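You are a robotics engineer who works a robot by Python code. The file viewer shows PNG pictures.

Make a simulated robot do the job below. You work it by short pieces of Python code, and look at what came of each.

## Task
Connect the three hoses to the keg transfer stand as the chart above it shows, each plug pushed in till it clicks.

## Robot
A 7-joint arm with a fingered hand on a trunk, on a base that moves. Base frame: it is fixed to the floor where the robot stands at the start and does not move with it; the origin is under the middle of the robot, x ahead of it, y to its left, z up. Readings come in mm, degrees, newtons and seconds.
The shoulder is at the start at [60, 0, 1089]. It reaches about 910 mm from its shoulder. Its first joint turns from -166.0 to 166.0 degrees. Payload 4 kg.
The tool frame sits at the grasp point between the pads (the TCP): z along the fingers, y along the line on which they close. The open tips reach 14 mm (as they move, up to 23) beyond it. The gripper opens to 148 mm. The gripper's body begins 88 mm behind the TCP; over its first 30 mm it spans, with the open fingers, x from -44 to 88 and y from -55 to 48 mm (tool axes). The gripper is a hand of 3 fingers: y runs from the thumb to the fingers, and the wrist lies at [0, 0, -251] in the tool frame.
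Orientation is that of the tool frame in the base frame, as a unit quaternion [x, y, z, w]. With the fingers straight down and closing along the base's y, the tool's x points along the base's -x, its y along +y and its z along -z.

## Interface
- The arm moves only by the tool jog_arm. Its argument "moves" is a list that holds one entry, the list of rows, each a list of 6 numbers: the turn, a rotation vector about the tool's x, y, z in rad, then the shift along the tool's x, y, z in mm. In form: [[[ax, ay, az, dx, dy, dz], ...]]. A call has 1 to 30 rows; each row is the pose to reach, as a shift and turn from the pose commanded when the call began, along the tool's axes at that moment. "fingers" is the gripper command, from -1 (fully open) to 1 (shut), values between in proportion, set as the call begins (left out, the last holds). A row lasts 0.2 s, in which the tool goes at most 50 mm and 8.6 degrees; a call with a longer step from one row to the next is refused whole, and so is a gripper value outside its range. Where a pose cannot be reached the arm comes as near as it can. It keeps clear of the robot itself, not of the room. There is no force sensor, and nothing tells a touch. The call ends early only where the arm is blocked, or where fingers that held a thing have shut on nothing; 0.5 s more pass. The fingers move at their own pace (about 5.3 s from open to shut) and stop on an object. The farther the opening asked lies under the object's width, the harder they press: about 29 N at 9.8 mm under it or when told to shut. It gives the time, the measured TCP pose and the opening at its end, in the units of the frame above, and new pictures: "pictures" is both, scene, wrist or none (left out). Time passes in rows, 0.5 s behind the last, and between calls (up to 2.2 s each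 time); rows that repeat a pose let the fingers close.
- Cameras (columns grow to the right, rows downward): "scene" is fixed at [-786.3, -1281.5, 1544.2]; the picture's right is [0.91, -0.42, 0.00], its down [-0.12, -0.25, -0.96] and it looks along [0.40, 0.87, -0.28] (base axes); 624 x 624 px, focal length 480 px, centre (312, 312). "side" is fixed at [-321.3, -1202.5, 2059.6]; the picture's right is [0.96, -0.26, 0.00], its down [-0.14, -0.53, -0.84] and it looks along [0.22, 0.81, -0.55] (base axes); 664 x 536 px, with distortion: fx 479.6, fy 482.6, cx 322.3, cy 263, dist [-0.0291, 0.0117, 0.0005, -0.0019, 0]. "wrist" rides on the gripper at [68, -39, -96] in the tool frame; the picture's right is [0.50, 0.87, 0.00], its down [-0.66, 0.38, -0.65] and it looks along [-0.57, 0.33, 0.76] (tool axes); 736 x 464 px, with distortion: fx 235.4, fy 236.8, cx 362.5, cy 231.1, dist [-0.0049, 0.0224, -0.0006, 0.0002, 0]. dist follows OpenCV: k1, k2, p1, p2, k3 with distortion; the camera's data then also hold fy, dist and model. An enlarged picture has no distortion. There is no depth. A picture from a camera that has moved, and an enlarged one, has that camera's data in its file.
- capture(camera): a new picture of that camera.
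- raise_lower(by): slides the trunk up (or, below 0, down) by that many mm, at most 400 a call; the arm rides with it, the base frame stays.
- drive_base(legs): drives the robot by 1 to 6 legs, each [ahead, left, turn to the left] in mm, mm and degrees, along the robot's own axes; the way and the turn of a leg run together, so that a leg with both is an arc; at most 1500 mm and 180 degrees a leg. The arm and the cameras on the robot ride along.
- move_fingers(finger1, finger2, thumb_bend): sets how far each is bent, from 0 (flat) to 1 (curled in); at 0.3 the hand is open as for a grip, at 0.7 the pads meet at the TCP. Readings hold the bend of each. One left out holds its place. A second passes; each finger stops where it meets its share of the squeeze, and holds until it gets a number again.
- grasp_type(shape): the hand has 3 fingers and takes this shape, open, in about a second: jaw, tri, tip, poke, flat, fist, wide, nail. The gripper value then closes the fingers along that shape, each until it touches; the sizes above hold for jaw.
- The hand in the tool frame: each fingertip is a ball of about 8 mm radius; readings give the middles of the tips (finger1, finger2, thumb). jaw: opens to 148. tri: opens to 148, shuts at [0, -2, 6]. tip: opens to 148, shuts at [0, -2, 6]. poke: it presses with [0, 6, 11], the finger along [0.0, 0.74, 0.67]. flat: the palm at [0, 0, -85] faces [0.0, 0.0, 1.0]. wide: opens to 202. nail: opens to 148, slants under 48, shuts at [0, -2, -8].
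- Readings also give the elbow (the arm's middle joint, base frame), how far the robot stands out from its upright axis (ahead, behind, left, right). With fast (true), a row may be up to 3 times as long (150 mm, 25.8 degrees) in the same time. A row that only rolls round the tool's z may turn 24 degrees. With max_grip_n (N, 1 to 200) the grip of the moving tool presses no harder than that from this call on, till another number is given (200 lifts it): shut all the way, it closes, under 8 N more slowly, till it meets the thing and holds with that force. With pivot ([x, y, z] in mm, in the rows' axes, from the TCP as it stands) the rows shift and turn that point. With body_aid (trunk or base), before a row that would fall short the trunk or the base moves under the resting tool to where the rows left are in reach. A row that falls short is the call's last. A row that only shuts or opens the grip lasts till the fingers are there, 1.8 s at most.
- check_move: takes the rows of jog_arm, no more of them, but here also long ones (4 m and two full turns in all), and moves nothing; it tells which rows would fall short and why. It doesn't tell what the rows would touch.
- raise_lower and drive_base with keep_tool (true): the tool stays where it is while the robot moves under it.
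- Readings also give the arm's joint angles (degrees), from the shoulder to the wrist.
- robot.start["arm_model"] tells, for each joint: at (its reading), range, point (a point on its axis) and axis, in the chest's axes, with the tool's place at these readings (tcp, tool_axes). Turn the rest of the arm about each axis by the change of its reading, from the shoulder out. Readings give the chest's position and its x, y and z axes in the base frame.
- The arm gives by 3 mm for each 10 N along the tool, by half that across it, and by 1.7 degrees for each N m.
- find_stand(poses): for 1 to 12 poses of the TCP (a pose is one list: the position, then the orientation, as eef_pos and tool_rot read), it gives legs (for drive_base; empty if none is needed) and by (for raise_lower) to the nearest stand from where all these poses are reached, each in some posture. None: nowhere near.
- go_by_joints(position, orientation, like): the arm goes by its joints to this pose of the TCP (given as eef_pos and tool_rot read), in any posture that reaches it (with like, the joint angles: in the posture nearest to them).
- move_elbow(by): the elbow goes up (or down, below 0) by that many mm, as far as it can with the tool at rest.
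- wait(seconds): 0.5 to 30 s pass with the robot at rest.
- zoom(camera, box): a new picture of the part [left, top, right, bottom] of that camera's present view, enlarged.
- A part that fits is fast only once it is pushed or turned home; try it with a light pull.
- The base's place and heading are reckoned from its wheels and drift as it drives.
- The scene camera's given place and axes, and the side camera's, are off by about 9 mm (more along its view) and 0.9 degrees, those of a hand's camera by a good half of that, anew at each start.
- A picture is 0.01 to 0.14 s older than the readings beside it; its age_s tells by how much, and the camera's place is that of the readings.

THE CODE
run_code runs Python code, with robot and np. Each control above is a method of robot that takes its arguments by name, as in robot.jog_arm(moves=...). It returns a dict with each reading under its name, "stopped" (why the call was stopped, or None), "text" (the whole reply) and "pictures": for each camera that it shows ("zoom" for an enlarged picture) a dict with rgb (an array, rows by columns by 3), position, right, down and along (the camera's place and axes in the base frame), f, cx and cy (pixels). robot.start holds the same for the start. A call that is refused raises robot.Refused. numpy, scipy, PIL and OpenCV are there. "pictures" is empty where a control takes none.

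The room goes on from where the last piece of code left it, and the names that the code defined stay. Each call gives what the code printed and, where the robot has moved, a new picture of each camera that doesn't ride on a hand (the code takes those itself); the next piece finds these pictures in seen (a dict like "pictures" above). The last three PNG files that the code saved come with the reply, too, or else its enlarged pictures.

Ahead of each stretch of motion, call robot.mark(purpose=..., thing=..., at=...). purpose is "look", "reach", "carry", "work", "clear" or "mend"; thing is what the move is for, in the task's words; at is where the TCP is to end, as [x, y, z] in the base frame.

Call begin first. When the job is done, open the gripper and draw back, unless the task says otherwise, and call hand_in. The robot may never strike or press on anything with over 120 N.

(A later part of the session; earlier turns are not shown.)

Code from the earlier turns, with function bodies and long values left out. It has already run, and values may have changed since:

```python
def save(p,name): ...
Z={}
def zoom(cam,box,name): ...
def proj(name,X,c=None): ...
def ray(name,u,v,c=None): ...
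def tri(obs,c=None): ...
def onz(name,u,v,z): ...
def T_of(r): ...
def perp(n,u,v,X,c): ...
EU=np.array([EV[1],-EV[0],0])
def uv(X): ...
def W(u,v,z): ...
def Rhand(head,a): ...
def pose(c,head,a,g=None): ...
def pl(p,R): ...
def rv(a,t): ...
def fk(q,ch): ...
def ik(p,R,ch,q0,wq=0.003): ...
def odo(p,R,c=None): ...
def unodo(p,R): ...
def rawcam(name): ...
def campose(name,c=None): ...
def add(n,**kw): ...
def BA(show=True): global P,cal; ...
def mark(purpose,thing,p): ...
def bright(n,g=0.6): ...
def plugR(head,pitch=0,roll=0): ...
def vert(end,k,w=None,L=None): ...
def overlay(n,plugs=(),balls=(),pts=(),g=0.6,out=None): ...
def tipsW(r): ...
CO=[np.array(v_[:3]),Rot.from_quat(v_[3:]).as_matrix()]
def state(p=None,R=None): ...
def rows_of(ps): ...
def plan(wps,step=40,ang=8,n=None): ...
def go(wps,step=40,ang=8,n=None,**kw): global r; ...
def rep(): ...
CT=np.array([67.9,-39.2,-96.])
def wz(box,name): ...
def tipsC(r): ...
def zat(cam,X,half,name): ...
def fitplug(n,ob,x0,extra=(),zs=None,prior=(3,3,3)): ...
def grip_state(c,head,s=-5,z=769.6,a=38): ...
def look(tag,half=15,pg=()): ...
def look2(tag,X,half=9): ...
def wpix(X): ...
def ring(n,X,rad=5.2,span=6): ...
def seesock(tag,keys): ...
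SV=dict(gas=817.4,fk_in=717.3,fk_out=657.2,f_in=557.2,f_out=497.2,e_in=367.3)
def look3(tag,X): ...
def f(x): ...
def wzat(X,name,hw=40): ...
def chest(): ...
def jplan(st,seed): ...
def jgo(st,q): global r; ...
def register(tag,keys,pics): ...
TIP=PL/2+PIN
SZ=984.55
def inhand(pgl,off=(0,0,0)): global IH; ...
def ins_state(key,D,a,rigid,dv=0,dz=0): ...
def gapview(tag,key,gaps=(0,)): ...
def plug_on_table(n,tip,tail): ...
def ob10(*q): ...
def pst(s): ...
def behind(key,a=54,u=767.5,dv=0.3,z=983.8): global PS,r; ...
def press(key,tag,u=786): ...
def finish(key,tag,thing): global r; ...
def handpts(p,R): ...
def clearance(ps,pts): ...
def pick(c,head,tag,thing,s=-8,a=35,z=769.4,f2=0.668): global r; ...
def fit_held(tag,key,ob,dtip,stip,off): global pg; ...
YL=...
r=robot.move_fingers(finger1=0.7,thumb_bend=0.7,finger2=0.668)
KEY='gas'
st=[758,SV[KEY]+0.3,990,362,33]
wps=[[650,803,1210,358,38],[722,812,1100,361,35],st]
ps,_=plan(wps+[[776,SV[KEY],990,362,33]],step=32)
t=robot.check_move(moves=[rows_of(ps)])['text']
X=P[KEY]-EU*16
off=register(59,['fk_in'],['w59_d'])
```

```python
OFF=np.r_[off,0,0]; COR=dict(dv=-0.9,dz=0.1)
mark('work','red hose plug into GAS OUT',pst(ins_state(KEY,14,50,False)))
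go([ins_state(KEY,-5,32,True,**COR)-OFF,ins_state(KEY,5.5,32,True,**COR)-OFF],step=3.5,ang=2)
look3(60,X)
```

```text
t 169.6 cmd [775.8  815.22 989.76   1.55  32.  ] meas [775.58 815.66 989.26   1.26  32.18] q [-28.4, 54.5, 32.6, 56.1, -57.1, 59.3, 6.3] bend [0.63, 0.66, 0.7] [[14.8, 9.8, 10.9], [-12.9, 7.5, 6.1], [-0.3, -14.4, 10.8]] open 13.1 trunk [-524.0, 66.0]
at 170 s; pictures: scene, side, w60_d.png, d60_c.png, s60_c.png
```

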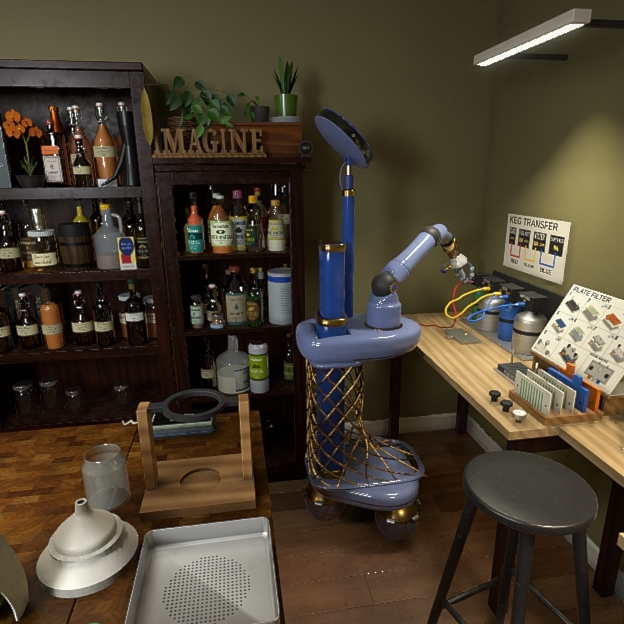

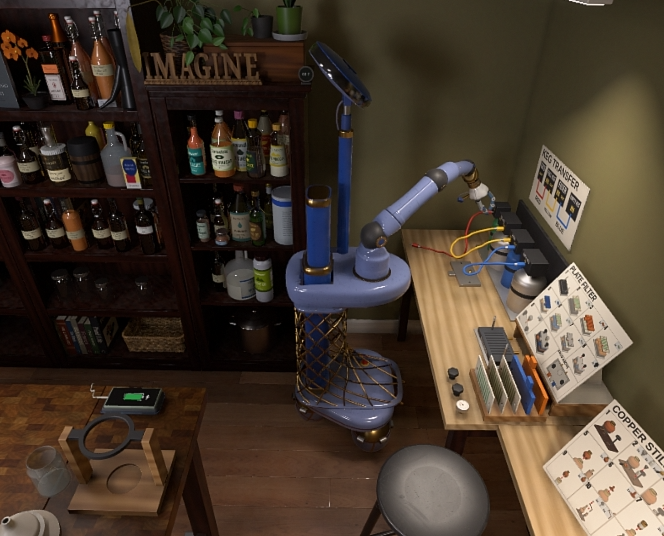

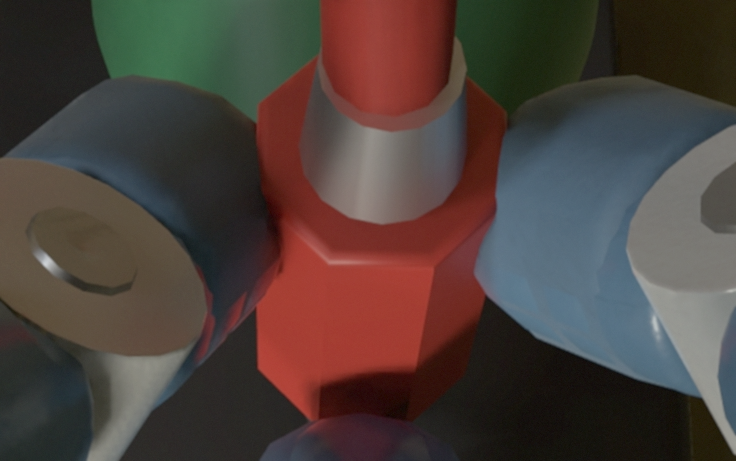

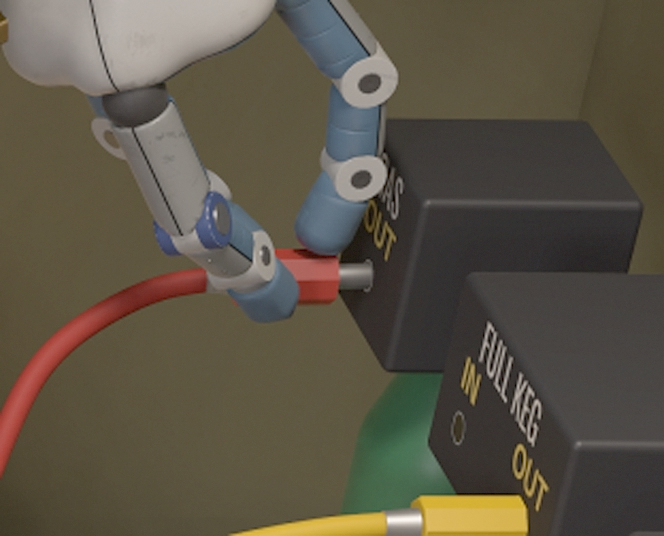

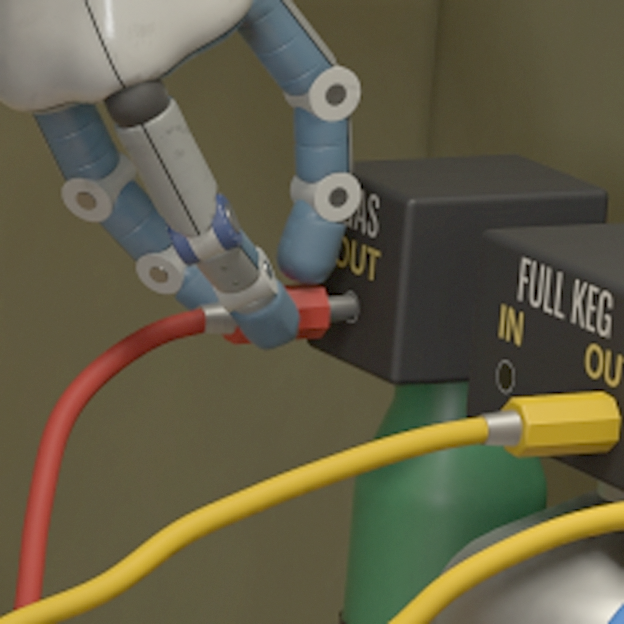

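```python
COR=dict(dv=-0.9,dz=0.3)
go([ins_state(KEY,D,a,False,**COR)-OFF for D,a in ((8.5,41),(11.5,49),(18,50))],step=2.8,ang=3.2)
look3(61,X); gapview(61,KEY); bright('w61_d'); bright('s61_c')
```

```text
t 171.6 cmd [787.52 815.21 989.69   1.22  50.  ] meas [785.91 815.64 989.79   1.44  49.83] q [-34.0, 48.5, 21.6, 73.4, -78.6, 47.1, 33.9] bend [0.63, 0.66, 0.7] [[15.2, 8.1, 10.6], [-12.9, 7.5, 6.1], [-0.3, -14.4, 10.8]] open 13.1 trunk [-524.0, 66.0]
at 172 s; pictures: scene, side, d61_g.png, w61_d.png, s61_c.png
```

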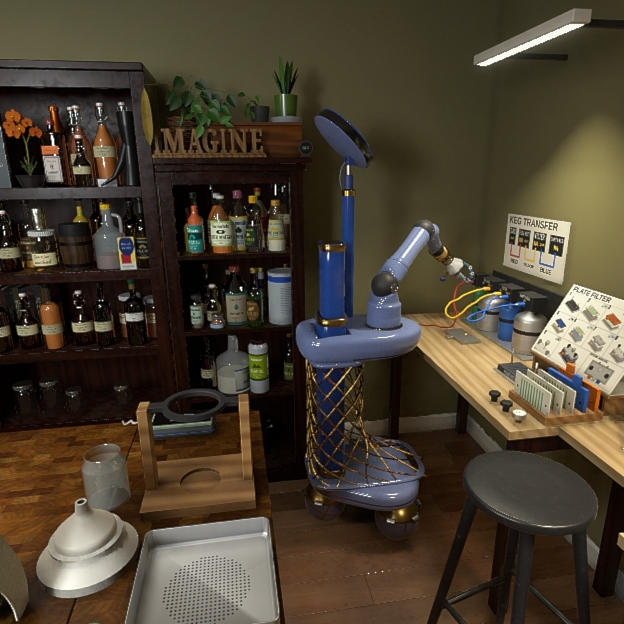

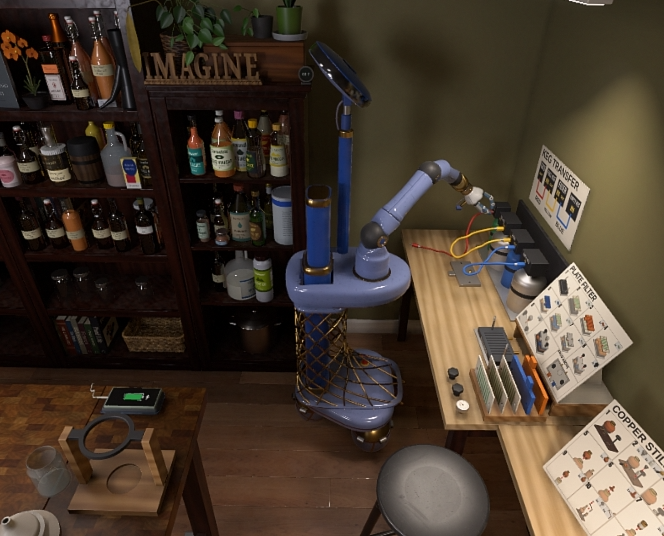

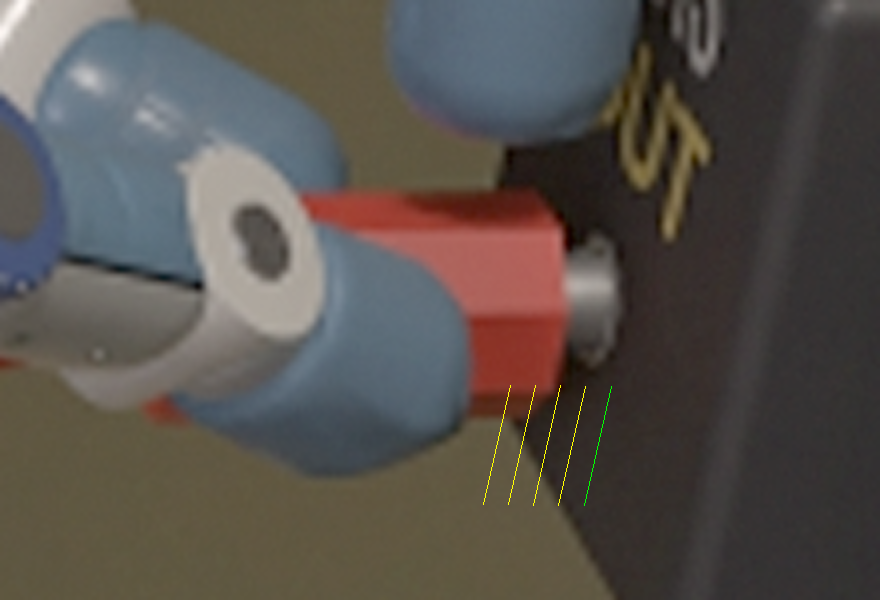

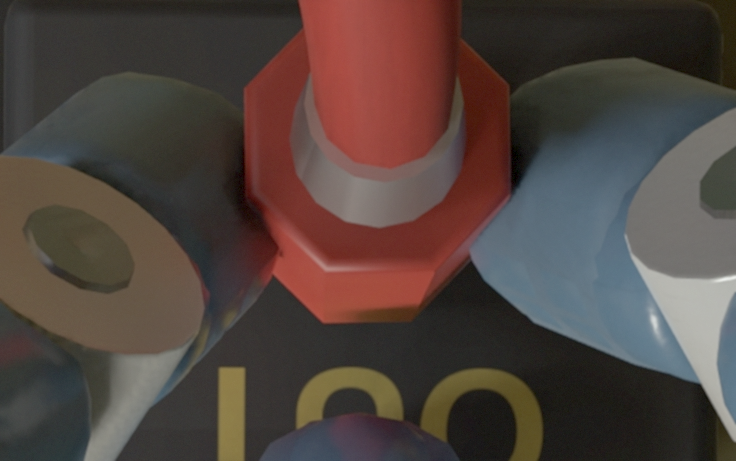

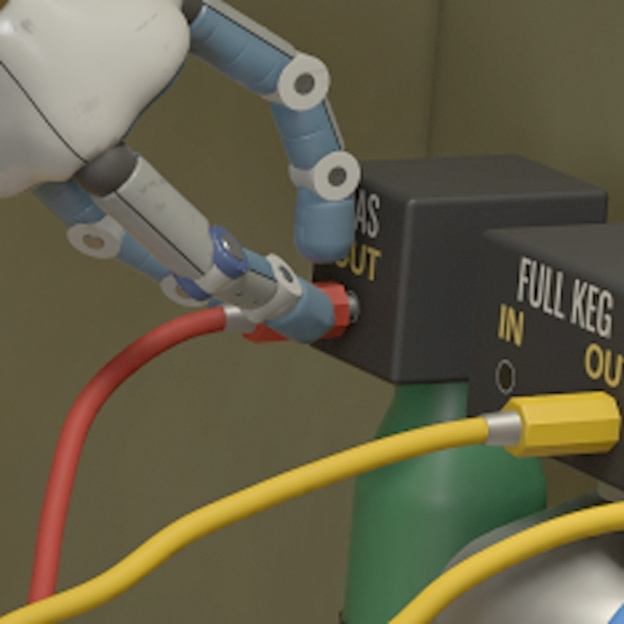

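```python
mark('work','red hose plug, press till it clicks',pose((780,SV[KEY],984),0,53)[0])
behind(KEY,a=53,u=768.5,dv=-0.8,z=984.3)
assert 4<r['opening']<10, r['opening']
press(KEY,62,u=785.5)
```

```text
t 173.7 cmd [768.5 816.6 984.3  -1.   53. ] meas [767.45 816.41 984.42  -0.93  53.32] q [-38.0, 47.4, 18.3, 78.0, -83.6, 49.0, 44.3] bend [0.62, 0.66, 0.62] [[19.9, 10.8, 6.0], [-12.9, 7.5, 6.1], [0.5, -23.0, 6.1]] open 24.6 trunk [-524.0, 66.0]
t 175.0 cmd [768.5 816.6 984.3  -1.   53. ] meas [767.35 816.59 984.22  -1.02  53.14] q [-38.0, 47.5, 18.3, 78.0, -83.5, 49.1, 44.2] bend [0.67, 0.63, 0.68] [[10.3, 6.6, 5.5], [-18.0, 10.4, 6.2], [-0.4, -12.4, 6.3]] open 6.2 trunk [-524.0, 66.0]
t 176.7 cmd [785.5 816.6 984.3  -1.   53. ] meas [777.54 816.85 984.93  -1.02  52.78] q [-37.4, 48.9, 18.6, 75.0, -82.1, 49.0, 41.3] bend [0.66, 0.63, 0.7] [[10.9, 7.4, 7.9], [-18.0, 10.4, 6.2], [0.2, -11.1, 8.0]] open 7.1 trunk [-524.0, 66.0]
at 177 s; pictures: scene, side, d62_g.png, w62_d.png, s62_c.png
```

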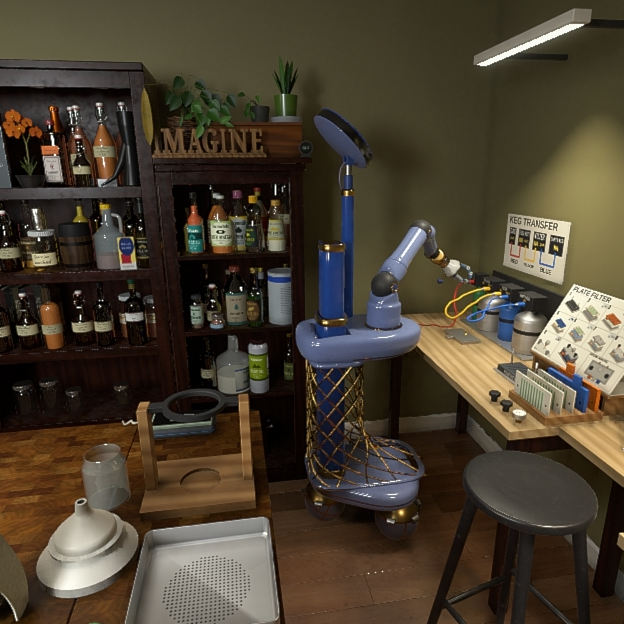

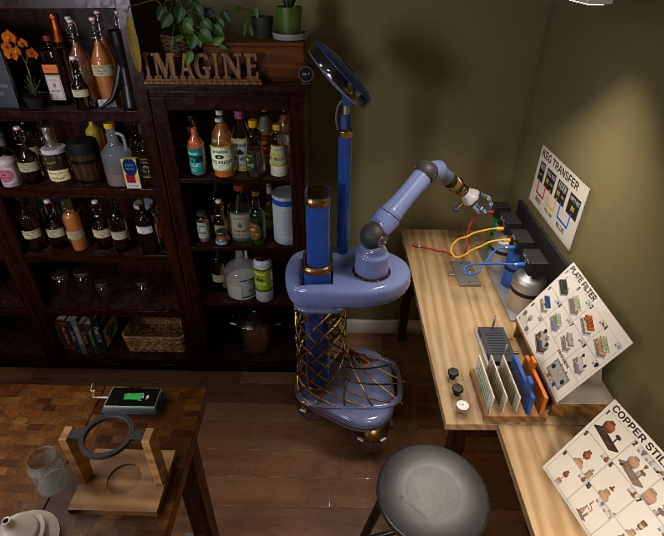

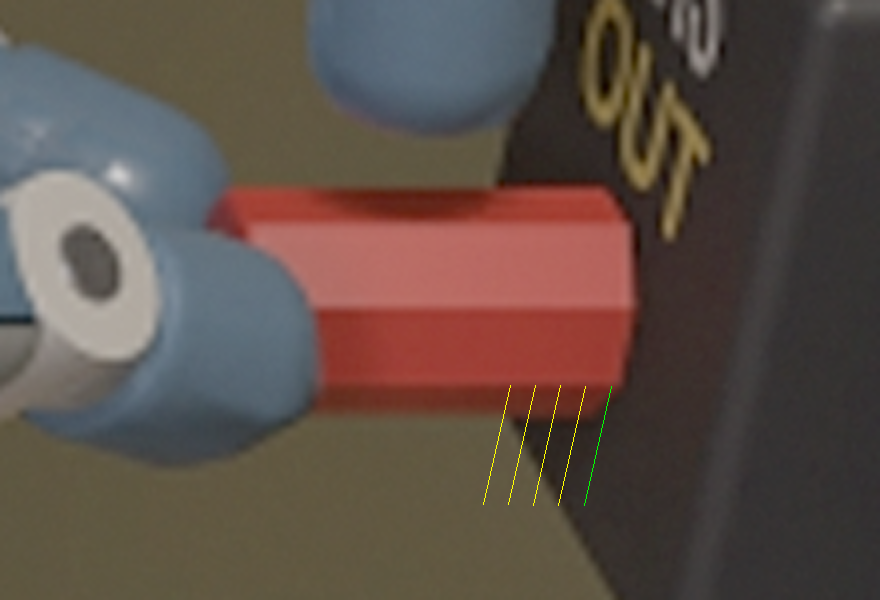

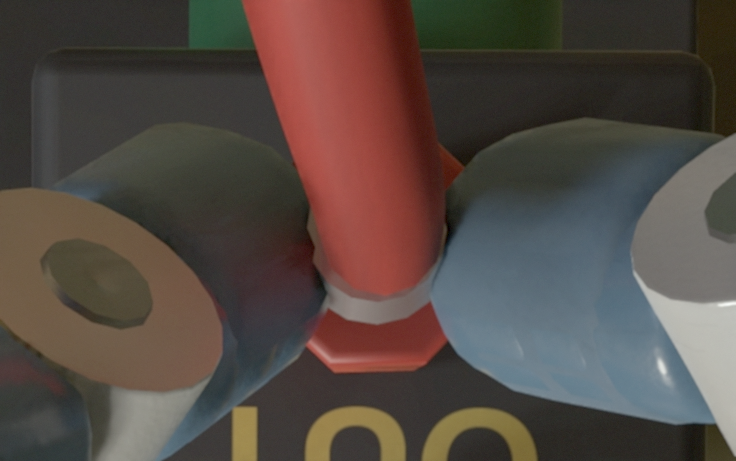

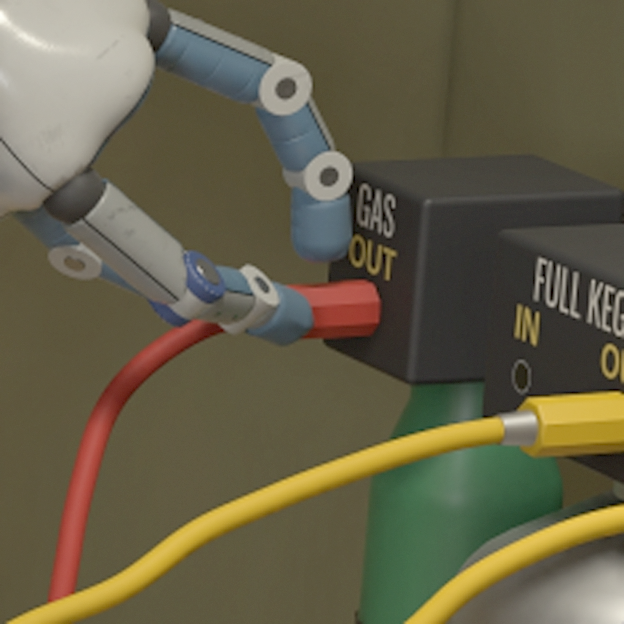

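```python
finish(KEY,63,'red hose plug')
zoom('side',[400,195,500,276],'d63_b'); bright('d63_b'); zoom('scene',[405,260,490,345],'s63_b'); bright('s63_b')
```

```text
t 177.9 cmd [776.  816.6 985.   -1.   53. ] meas [775.45 815.48 985.42  -1.07  53.29] q [-37.8, 48.2, 18.2, 76.2, -82.9, 48.8, 42.7] bend [0.67, 0.63, 0.68] [[11.7, 7.2, 6.8], [-18.0, 10.4, 6.2], [-0.6, -11.2, 6.2]] open 7.9 trunk [-524.0, 66.0]
t 178.9 cmd [776.  816.6 985.   -1.   53. ] meas [775.33 815.74 984.92  -1.08  53.13] q [-37.8, 48.3, 18.2, 76.2, -82.9, 48.8, 42.7] bend [0.61, 0.63, 0.61] [[20.7, 12.2, 7.2], [-18.0, 10.4, 6.2], [0.8, -24.8, 5.4]] open 28.2 trunk [-524.0, 66.0]
at 179 s; pictures: scene, side, d63_g.png, d63_b.png, s63_b.png
```

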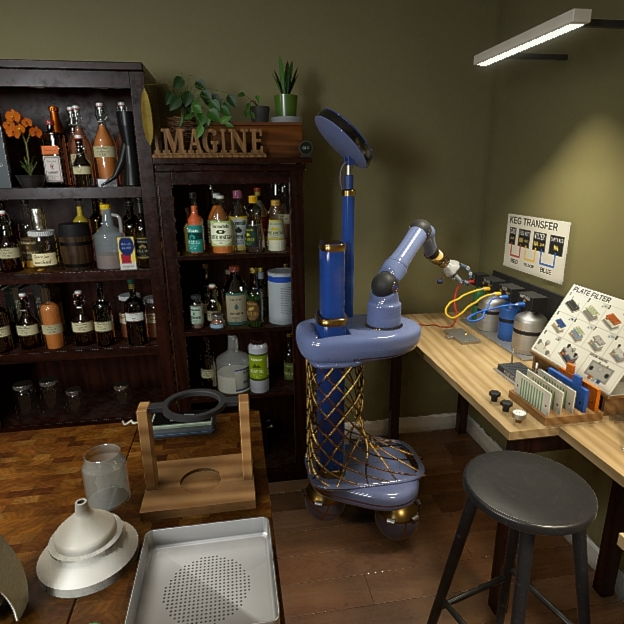

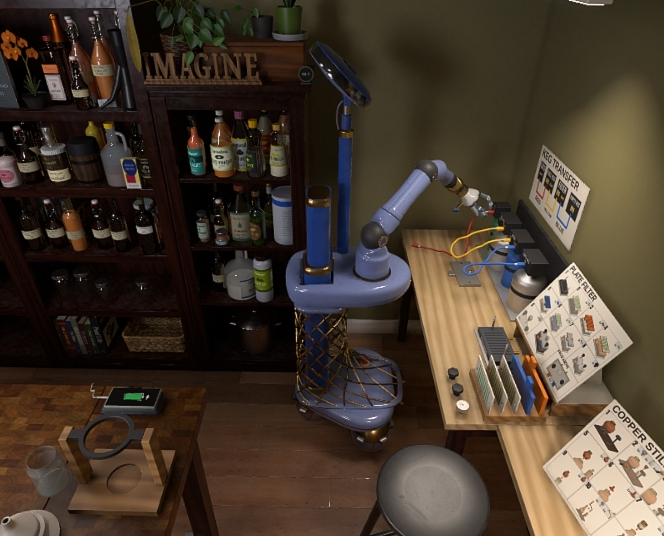

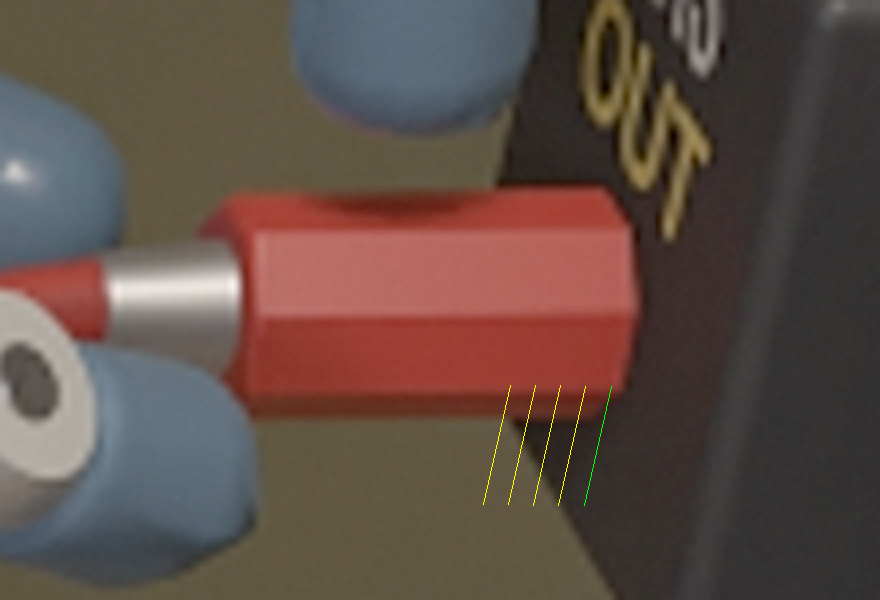

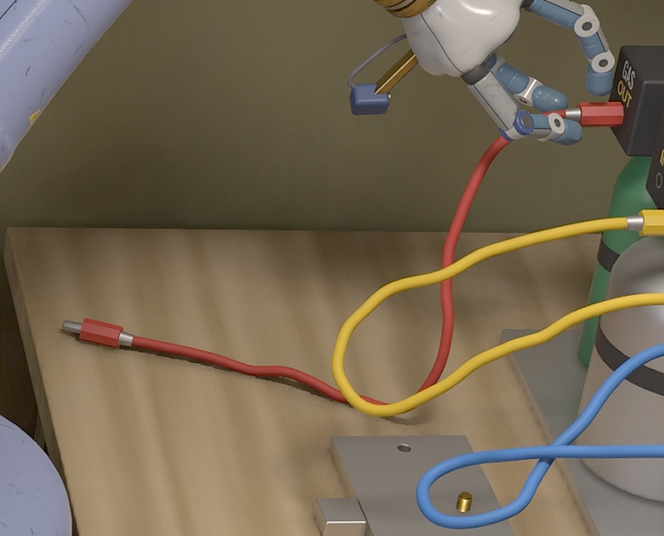

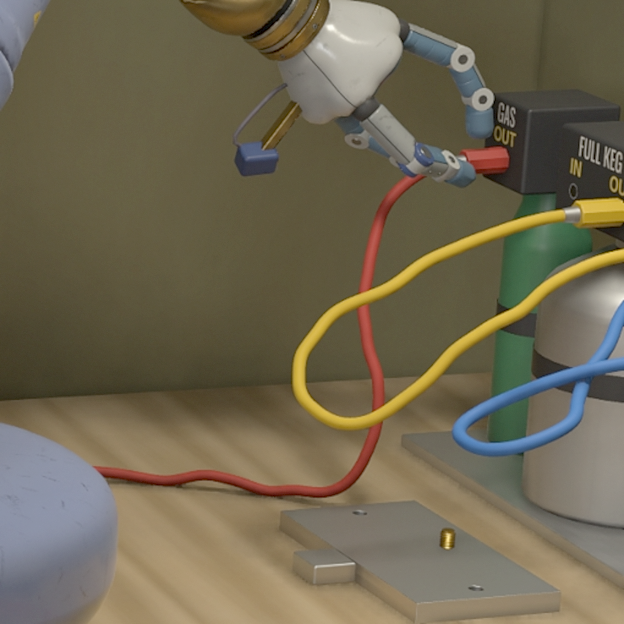

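```python
cR,hR=plug_on_table('d63_b',(62,326),(133,341))
zat('side',W(*cR),10,'d63_f'); bright('d63_f')
RS=[tri([('d63_b',*a),('s63_b',*b)]) for a,b in (((470,190),(380,222)),((448,270),(365,300)),((440,368),(374,440)))]; print([uv(x).round(0) for x in RS])
pre=grip_state(cR,hR,s=-14,z=806,a=35); g=grip_state(cR,hR,s=-8,a=35)
wps=[[752,817,1028,354,48],[640,810,1030,305,38],[510,820,920,215,35],pre]
ps,_=plan(wps+[g]); t=robot.check_move(moves=[rows_of(ps[::2]+ps[-1:])])['text']; cl=clearance(ps,RS+YL); print(len(ps),t,cl)
q=np.array(r['joint angles'])
for p,R in ps[1::3]+ps[-1:]:
    q,e=ik(*unodo(p,R),chest(),q); print(q.round(0),round(e,1))
```

```text
len 56.310050960484496
[467.75 850.86 769.3 ] 158.16555293259444
[array([692., 743., 962.]), array([676., 717., 913.]), array([701., 750., 806.])]
36 would fall short: row 7, 8, 9, 10, 11, 12, 13, 14, 15, 16 (row 7: joint 6 at its end (1 is at the shoulder); short by 11.0 mm and 6.0 degrees; another posture of the arm reaches the last pose; with body_aid the robot looks for a place from which the rows are in reach)
fingertips at the last pose, as now bent (base frame): [[684.0, 656.0, 767.0], [677.0, 689.0, 786.0], [711.0, 689.0, 767.0]] [ 65.  82.  87.  83.  78.  75.  74.  74.  77.  81.  85.  90.  95. 100. 105. 111. 117. 124. 128. 129. 130. 131. 133. 135. 132. 127. 123. 112. 103.
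  99.  95.  89.  80.  72.  66.  65.]
[-43.  44.  12.  72. -67.  51.  32.] 0.0
[-50.  47.   8.  63. -53.  66.  34.] 0.0
[-55.  53.   4.  49. -43.  85.  42.] 0.0
[-57.  64.   2.  26. -37. 105.  51.] 0.0
[-61.  71. -33.  16.  -0. 115.  61.] 8.6
[-61.  68. -23.  25.  -0. 115.  82.] 15.3
[-56.  67.  -9.  28.  -0. 115. 105.] 14.3
[-51.  70.   4.  28.   0. 115. 127.] 5.1
[-48.  67.   2.  40.  11. 105. 143.] 0.0
[-45.  61.   1.  58.  23.  88. 157.] 0.0
[-44.  58.  -0.  72.  32.  71. 165.] 0.0
[-45.  63.   0.  74.  36.  63. 164.] 0.0
[-45.  64.   0.  74.  36.  63. 164.] 0.0
at 179 s; pictures: scene, side, d63_f.png
```

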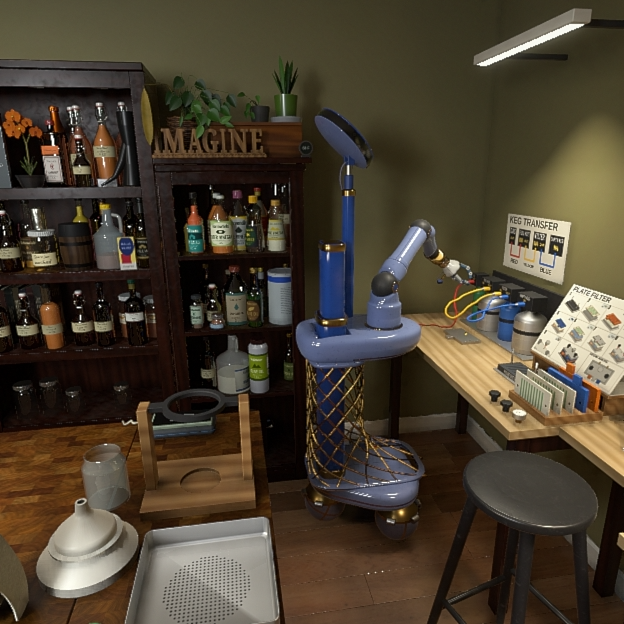

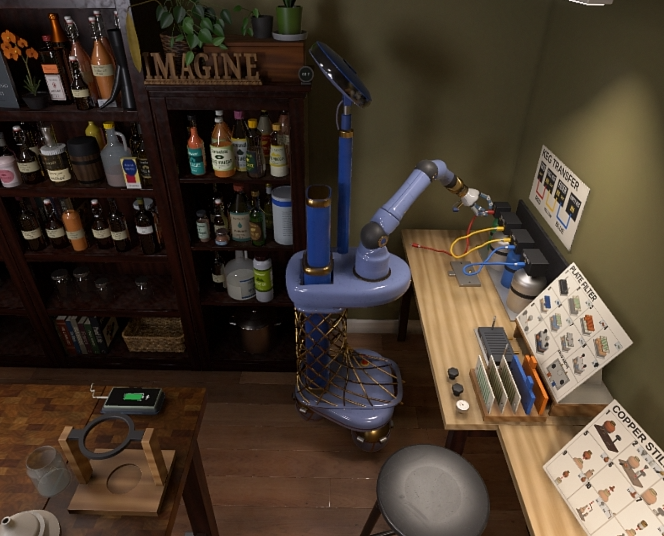

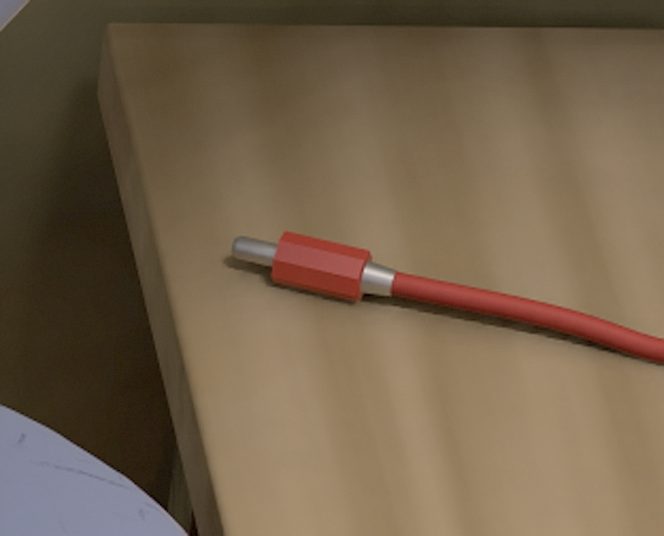

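```python
cR,hR=plug_on_table('d63_f',(233,246),(393,283))
pre=grip_state(cR,hR,s=-14,z=806,a=35); g=grip_state(cR,hR,s=-8,a=35)
wps=[[752,816,1028,353,47],[640,785,1020,305,27],[520,790,915,215,22],pre]
ps,_=plan(wps,ang=8.4); t=robot.check_move(moves=[rows_of(ps[:-1:2]+ps[-1:]+[pose(g[:3],g[3],g[4])])])['text']; cl=clearance(ps,RS+YL); print(len(ps),t,cl); assert t.startswith('every') and cl.min()>20
mark('reach','second red hose plug',pst(g)); go(wps,ang=8.4)
wzat(W(*cR),'w64_a',60); print(uv(Z['w64_a']['read'][0]-Z['w64_a']['position']))
```

```text
len 55.92143378044166
[467.76 851.85 769.3 ] 156.0694291817139
29 every row is in reach
fingertips at the last pose, as now bent (base frame): [[683.0, 657.0, 767.0], [677.0, 690.0, 786.0], [712.0, 689.0, 767.0]] [ 66.  86.  85.  75.  66.  59.  56.  57.  62.  68.  74.  81.  88.  96. 102. 104. 107. 111. 115. 119. 114. 104.  98.  96.  99.  96.  90.  78.  73.]
t 185.2 cmd [480.55 846.17 806.   156.07  35.  ] meas [480.8  845.57 804.63 156.01  35.21] q [-40.6, 60.0, 5.6, 76.1, 31.2, 62.2, 168.6] bend [0.61, 0.63, 0.61] [[20.9, 11.9, 6.0], [-18.0, 10.4, 6.2], [0.8, -24.8, 5.4]] open 27.7 trunk [-524.0, 66.0]
[ 0.11 -0.72 -2.73]
at 185 s; pictures: scene, side, w64_a.png
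```

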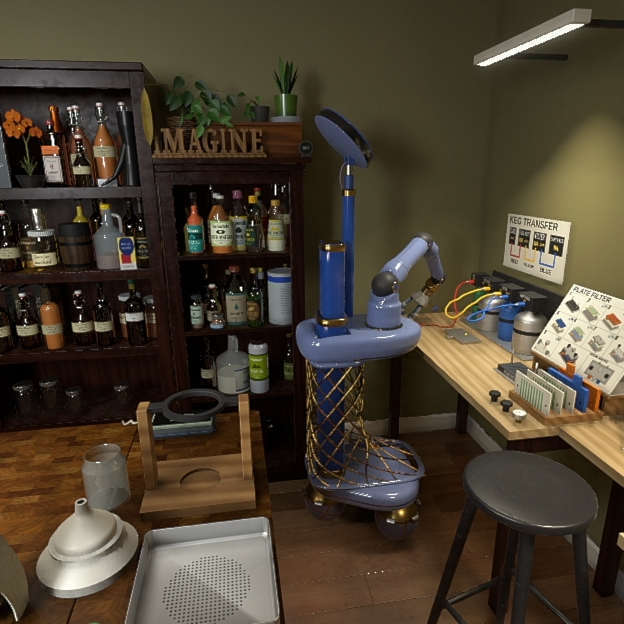

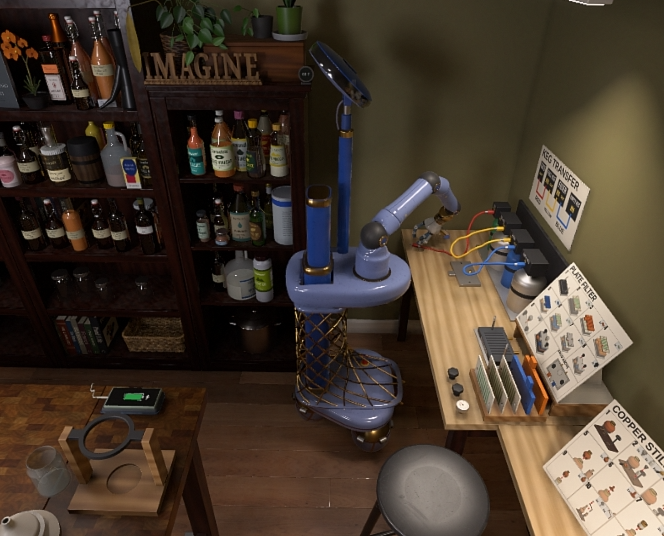

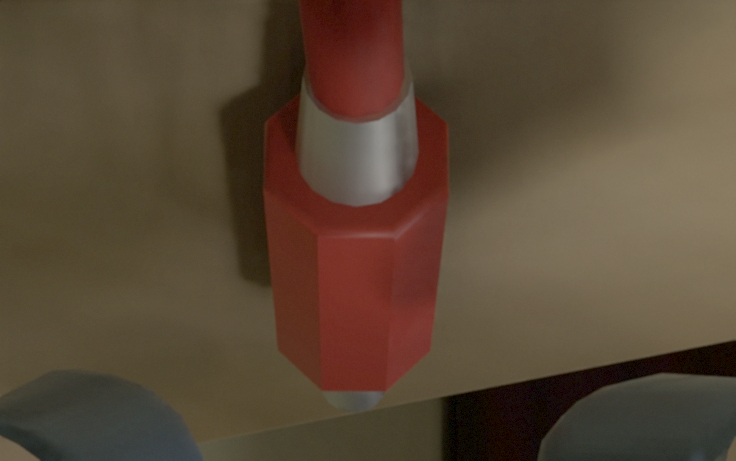

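```python
ob=ob10((317,234),(395,235),(263,188),(450,191),(265,122),(448,124),(321,390),(386,391),(277,347),(431,349))
Z['w64_a']['position']=CO[0]+CO[1]@CT+W(0.1,-0.4,-1.6)
pg=[fitplug('w64_a',ob,[*cR,hR,0,0],extra=[('d63_f',TIP,233,246,2),('d63_f',0,321,266,2)])]
c=uv(pg[0][0]); d=uv(pg[0][1][:,0]); h=np.degrees(np.arctan2(d[1],d[0]))%360; assert np.linalg.norm(c-cR)<4 and abs(h-hR)<4
g=grip_state(c,h,s=-8,z=769.5,a=35); mark('reach','second red hose plug',pst(g))
go([grip_state(c,h,s=-9,z=785,a=35),g],step=13)
e=state(*odo(*T_of(r)))-state(); print(e); assert np.abs(e[:2]).max()<2.8 and -1.5<e[2]<2.8
r=robot.move_fingers(finger1=0.7,thumb_bend=0.7,finger2=0.668); rep()
wz([335,150,405,240],'w65_a'); overlay('w65_a',[],tipsC(r))
```

```text
plug [468.06 853.16 768.91 155.81  -0.76   0.19] tip [438.19 866.58 768.48] rms 0.67
t 186.4 cmd [475.36 849.88 769.5  155.81  35.  ] meas [476.48 850.45 770.85 156.15  34.97] q [-41.2, 64.1, 5.9, 74.6, 31.8, 59.4, 167.3] bend [0.61, 0.63, 0.61] [[21.7, 12.0, 4.6], [-18.0, 10.4, 6.2], [-0.2, -24.0, 5.4]] open 26.7 trunk [-524.0, 66.0]
[ 1.12  0.57  1.35  0.34 -0.03]
t 187.7 cmd [475.36 849.88 769.5  155.81  35.  ] meas [473.71 849.71 771.13 156.1   35.23] q [-41.2, 64.2, 5.9, 74.5, 31.7, 59.8, 167.5] bend [0.63, 0.66, 0.68] [[12.3, 13.5, 10.2], [-14.0, 7.4, 6.2], [-0.2, -12.7, 5.5]] open 13.0 trunk [-524.0, 66.0]
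at 188 s; pictures: scene, side, w65_a.png
```

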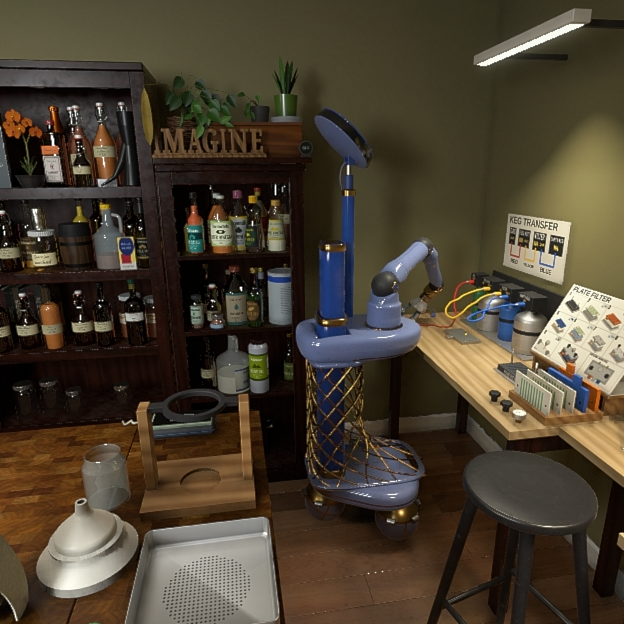

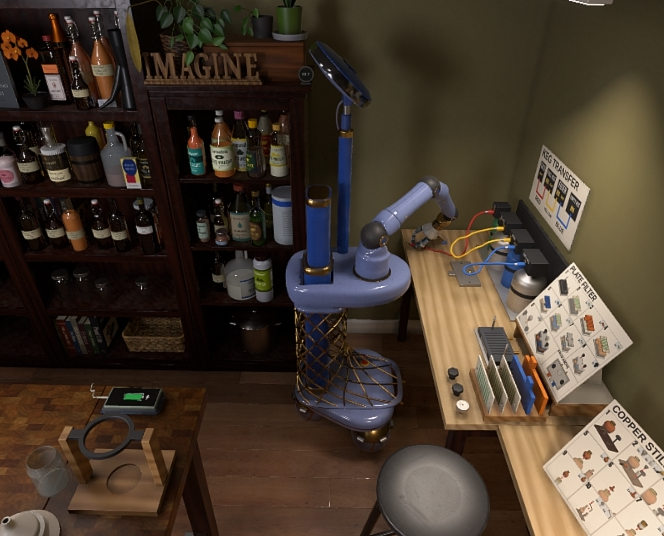

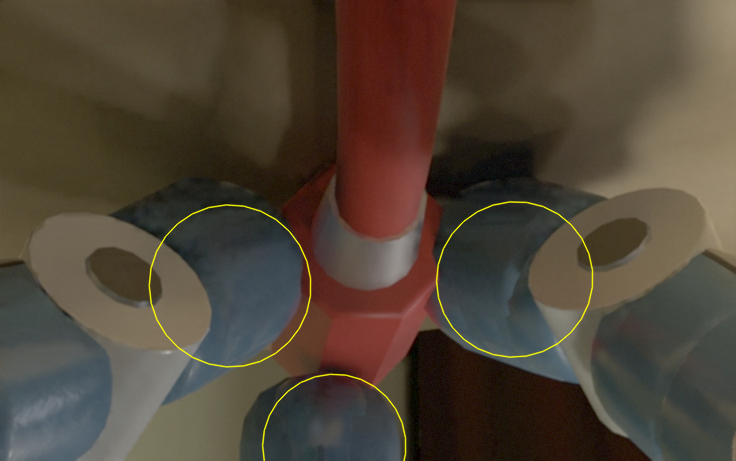

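```python
wz([345,168,385,228],'w65_d'); bright('w65_d'); zat('side',W(*c),8,'d65_c'); overlay('d65_c',pg,tipsW(r)); print([(t-pg[0][0])@pg[0][1] for t in tipsW(r)])
```

```text
[array([ 0.23, 18.72,  1.62]), array([13.93,  0.43, 16.53]), array([ -4.23, -10.23,   4.23])]
at 188 s; pictures: w65_d.png, d65_c.png
```

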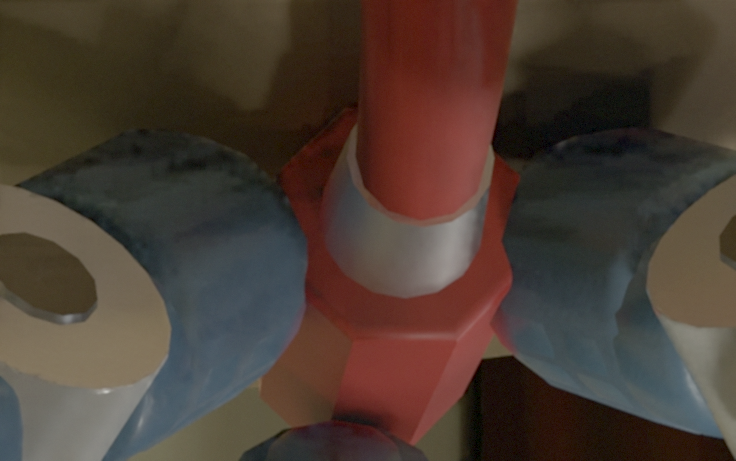

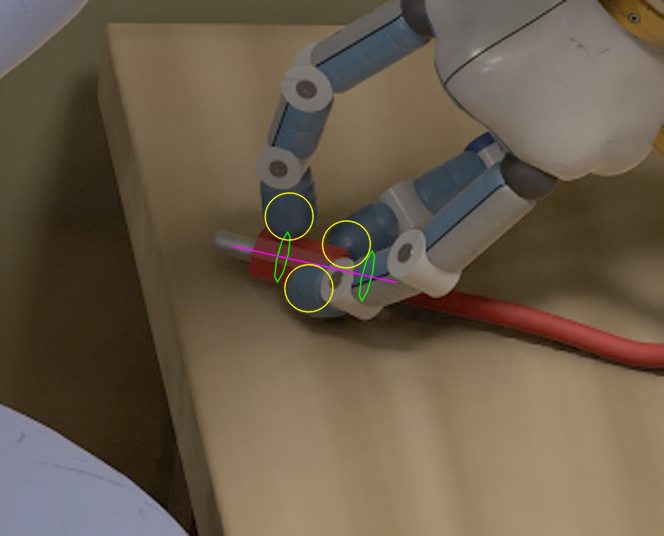

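```python
Z['w65_d']['position']=CO[0]+CO[1]@CT+W(-0.5,0,1.5)
pq=[fitplug('w65_d',ob10((352,335),(461,336),None,(514,275),(279,172),(519,177),None,(413,445),(261,394),(463,396)),[462,855,770,153,0,0],extra=[('d65_c',TIP,213,240,2)])]
print([(t+W(-0.5,0,1.5)-pq[0][0])@pq[0][1] for t in tipsC(r)]); overlay('w65_d',pq)
```

```text
plug [460.13 855.21 768.4  151.76  -0.56  -1.12] tip [431.28 870.71 768.08] rms 1.75
[array([-9.89, 15.97,  2.28]), array([ 5.1 , -1.72, 16.67]), array([-12.41, -13.26,   4.23])]
at 188 s; pictures: w65_d.png
```

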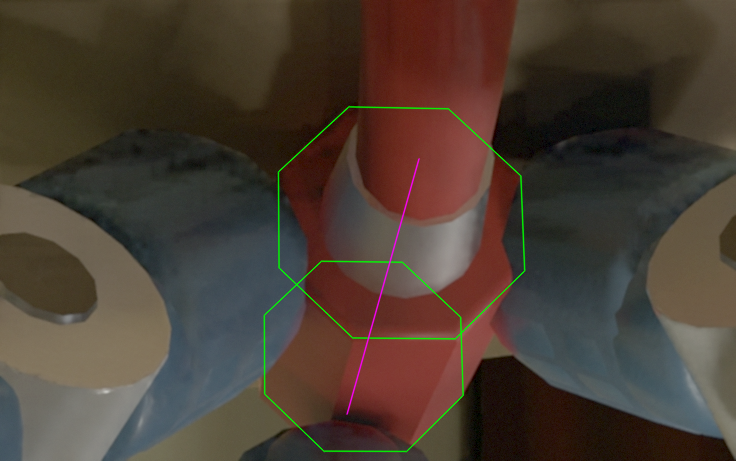

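```python
mark('mend','second red hose plug',pst(g))
r=robot.move_fingers(finger1=0.62,thumb_bend=0.62,finger2=0.645); rep()
wz([335,150,405,240],'w66_a'); bright('w66_a'); zat('side',W(*c),8,'d66_c'); overlay('d66_c',pg,tipsW(r))
```

```text
t 189.1 cmd [475.36 849.88 769.5  155.81  35.  ] meas [475.8  849.07 770.24 156.07  35.07] q [-41.3, 64.3, 5.8, 74.5, 31.7, 59.6, 167.5] bend [0.66, 0.64, 0.64] [[9.1, 9.2, 9.3], [-16.7, 7.9, 6.5], [0.3, -18.1, 4.6]] open 14.6 trunk [-524.0, 66.0]
at 190 s; pictures: scene, side, w66_a.png, d66_c.png
```

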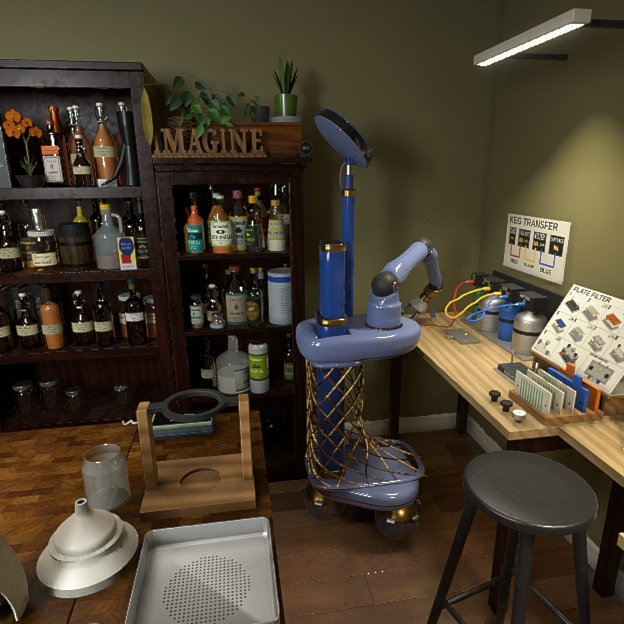

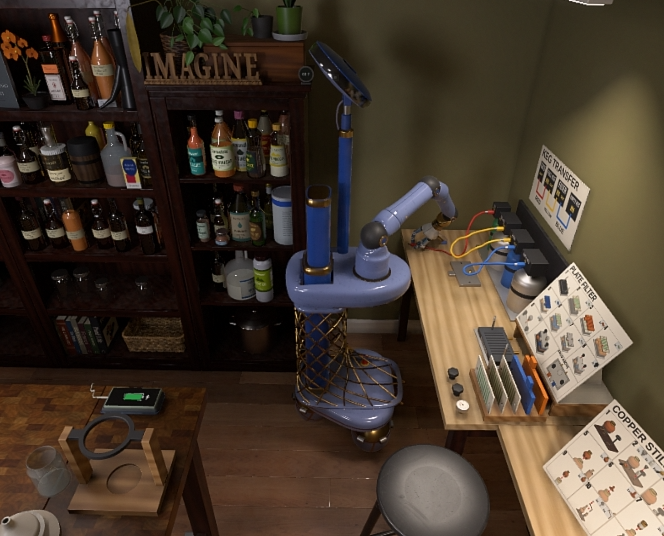

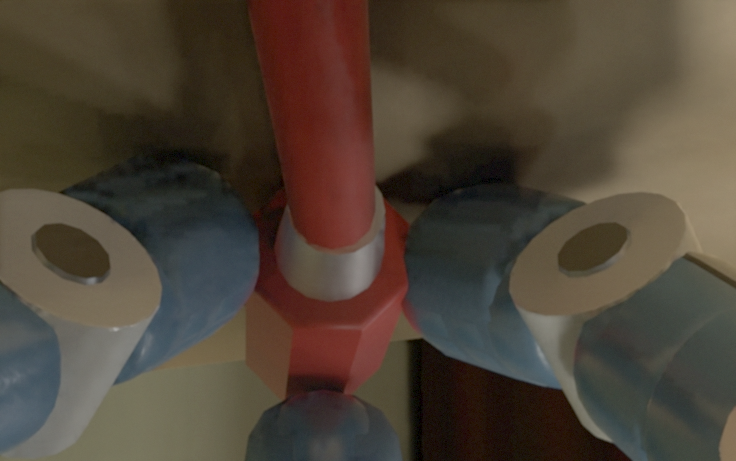

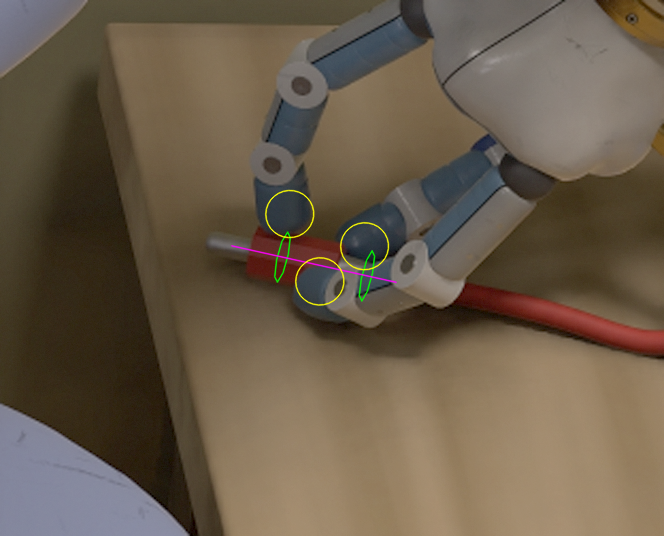

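```python
s_=list(g); s_[2]=773; go([s_],n=2)
wz([335,150,405,240],'w67_a'); bright('w67_a'); zat('side',W(*c),8,'d67_c'); overlay('d67_c',[],tipsW(r))
```

```text
t 190.6 cmd [475.36 849.88 773.   155.81  35.  ] meas [476.55 851.07 770.84 156.07  35.07] q [-41.3, 63.9, 5.9, 74.7, 31.7, 59.7, 167.6] bend [0.64, 0.64, 0.64] [[10.8, 10.9, 9.9], [-16.7, 7.9, 6.5], [0.1, -17.4, 5.7]] open 15.5 trunk [-524.0, 66.0]
at 191 s; pictures: scene, side, w67_a.png, d67_c.png
```

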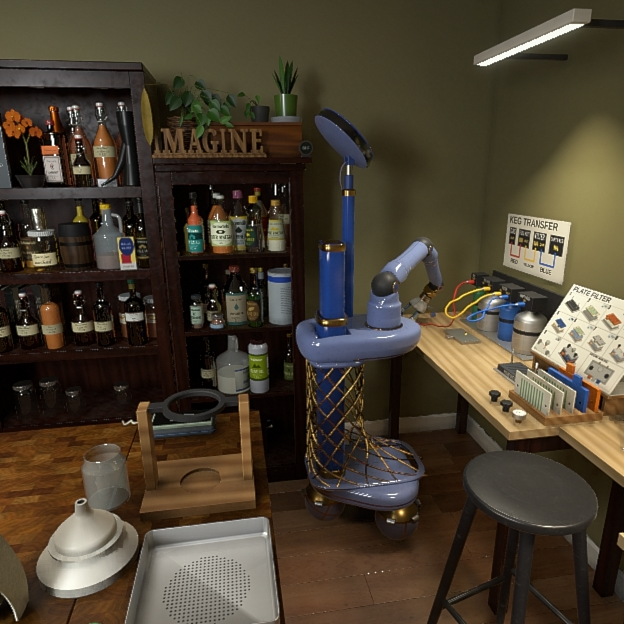

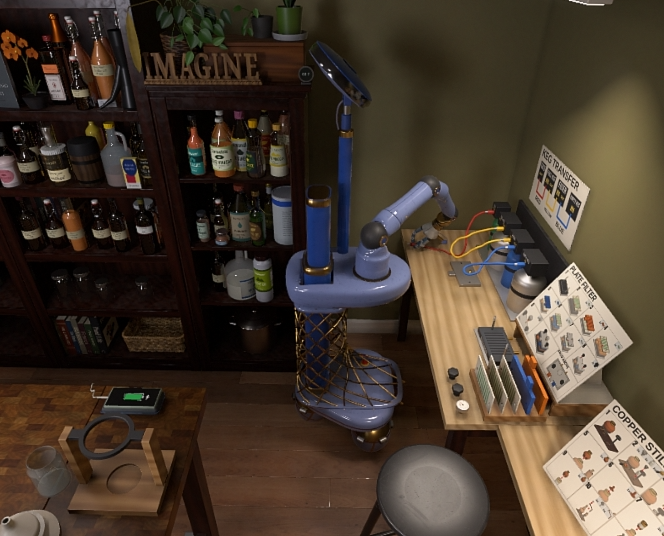

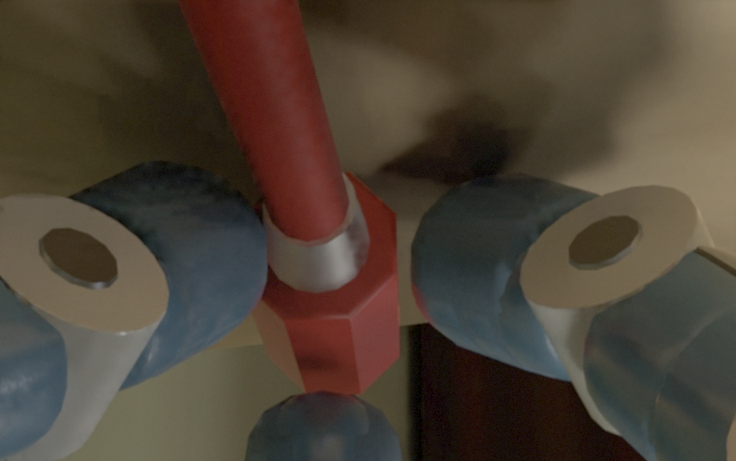

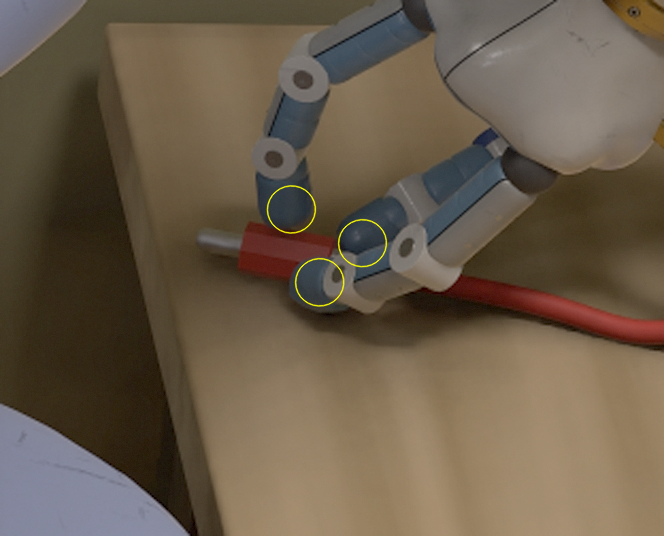

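```python
r=robot.move_fingers(finger1=0.61,thumb_bend=0.61); rep()
wz([335,150,405,240],'w68_a'); bright('w68_a'); zat('side',W(*c),8,'d68_c'); overlay('d68_c',[],tipsW(r))
```

```text
t 192.0 cmd [475.36 849.88 773.   155.81  35.  ] meas [476.71 850.91 770.84 156.07  35.07] q [-41.3, 63.9, 5.9, 74.7, 31.7, 59.7, 167.6] bend [0.63, 0.64, 0.61] [[17.3, 12.0, 6.6], [-17.4, 8.6, 5.4], [-0.1, -24.1, 5.4]] open 25.3 trunk [-524.0, 66.0]
at 192 s; pictures: scene, side, w68_a.png, d68_c.png
```

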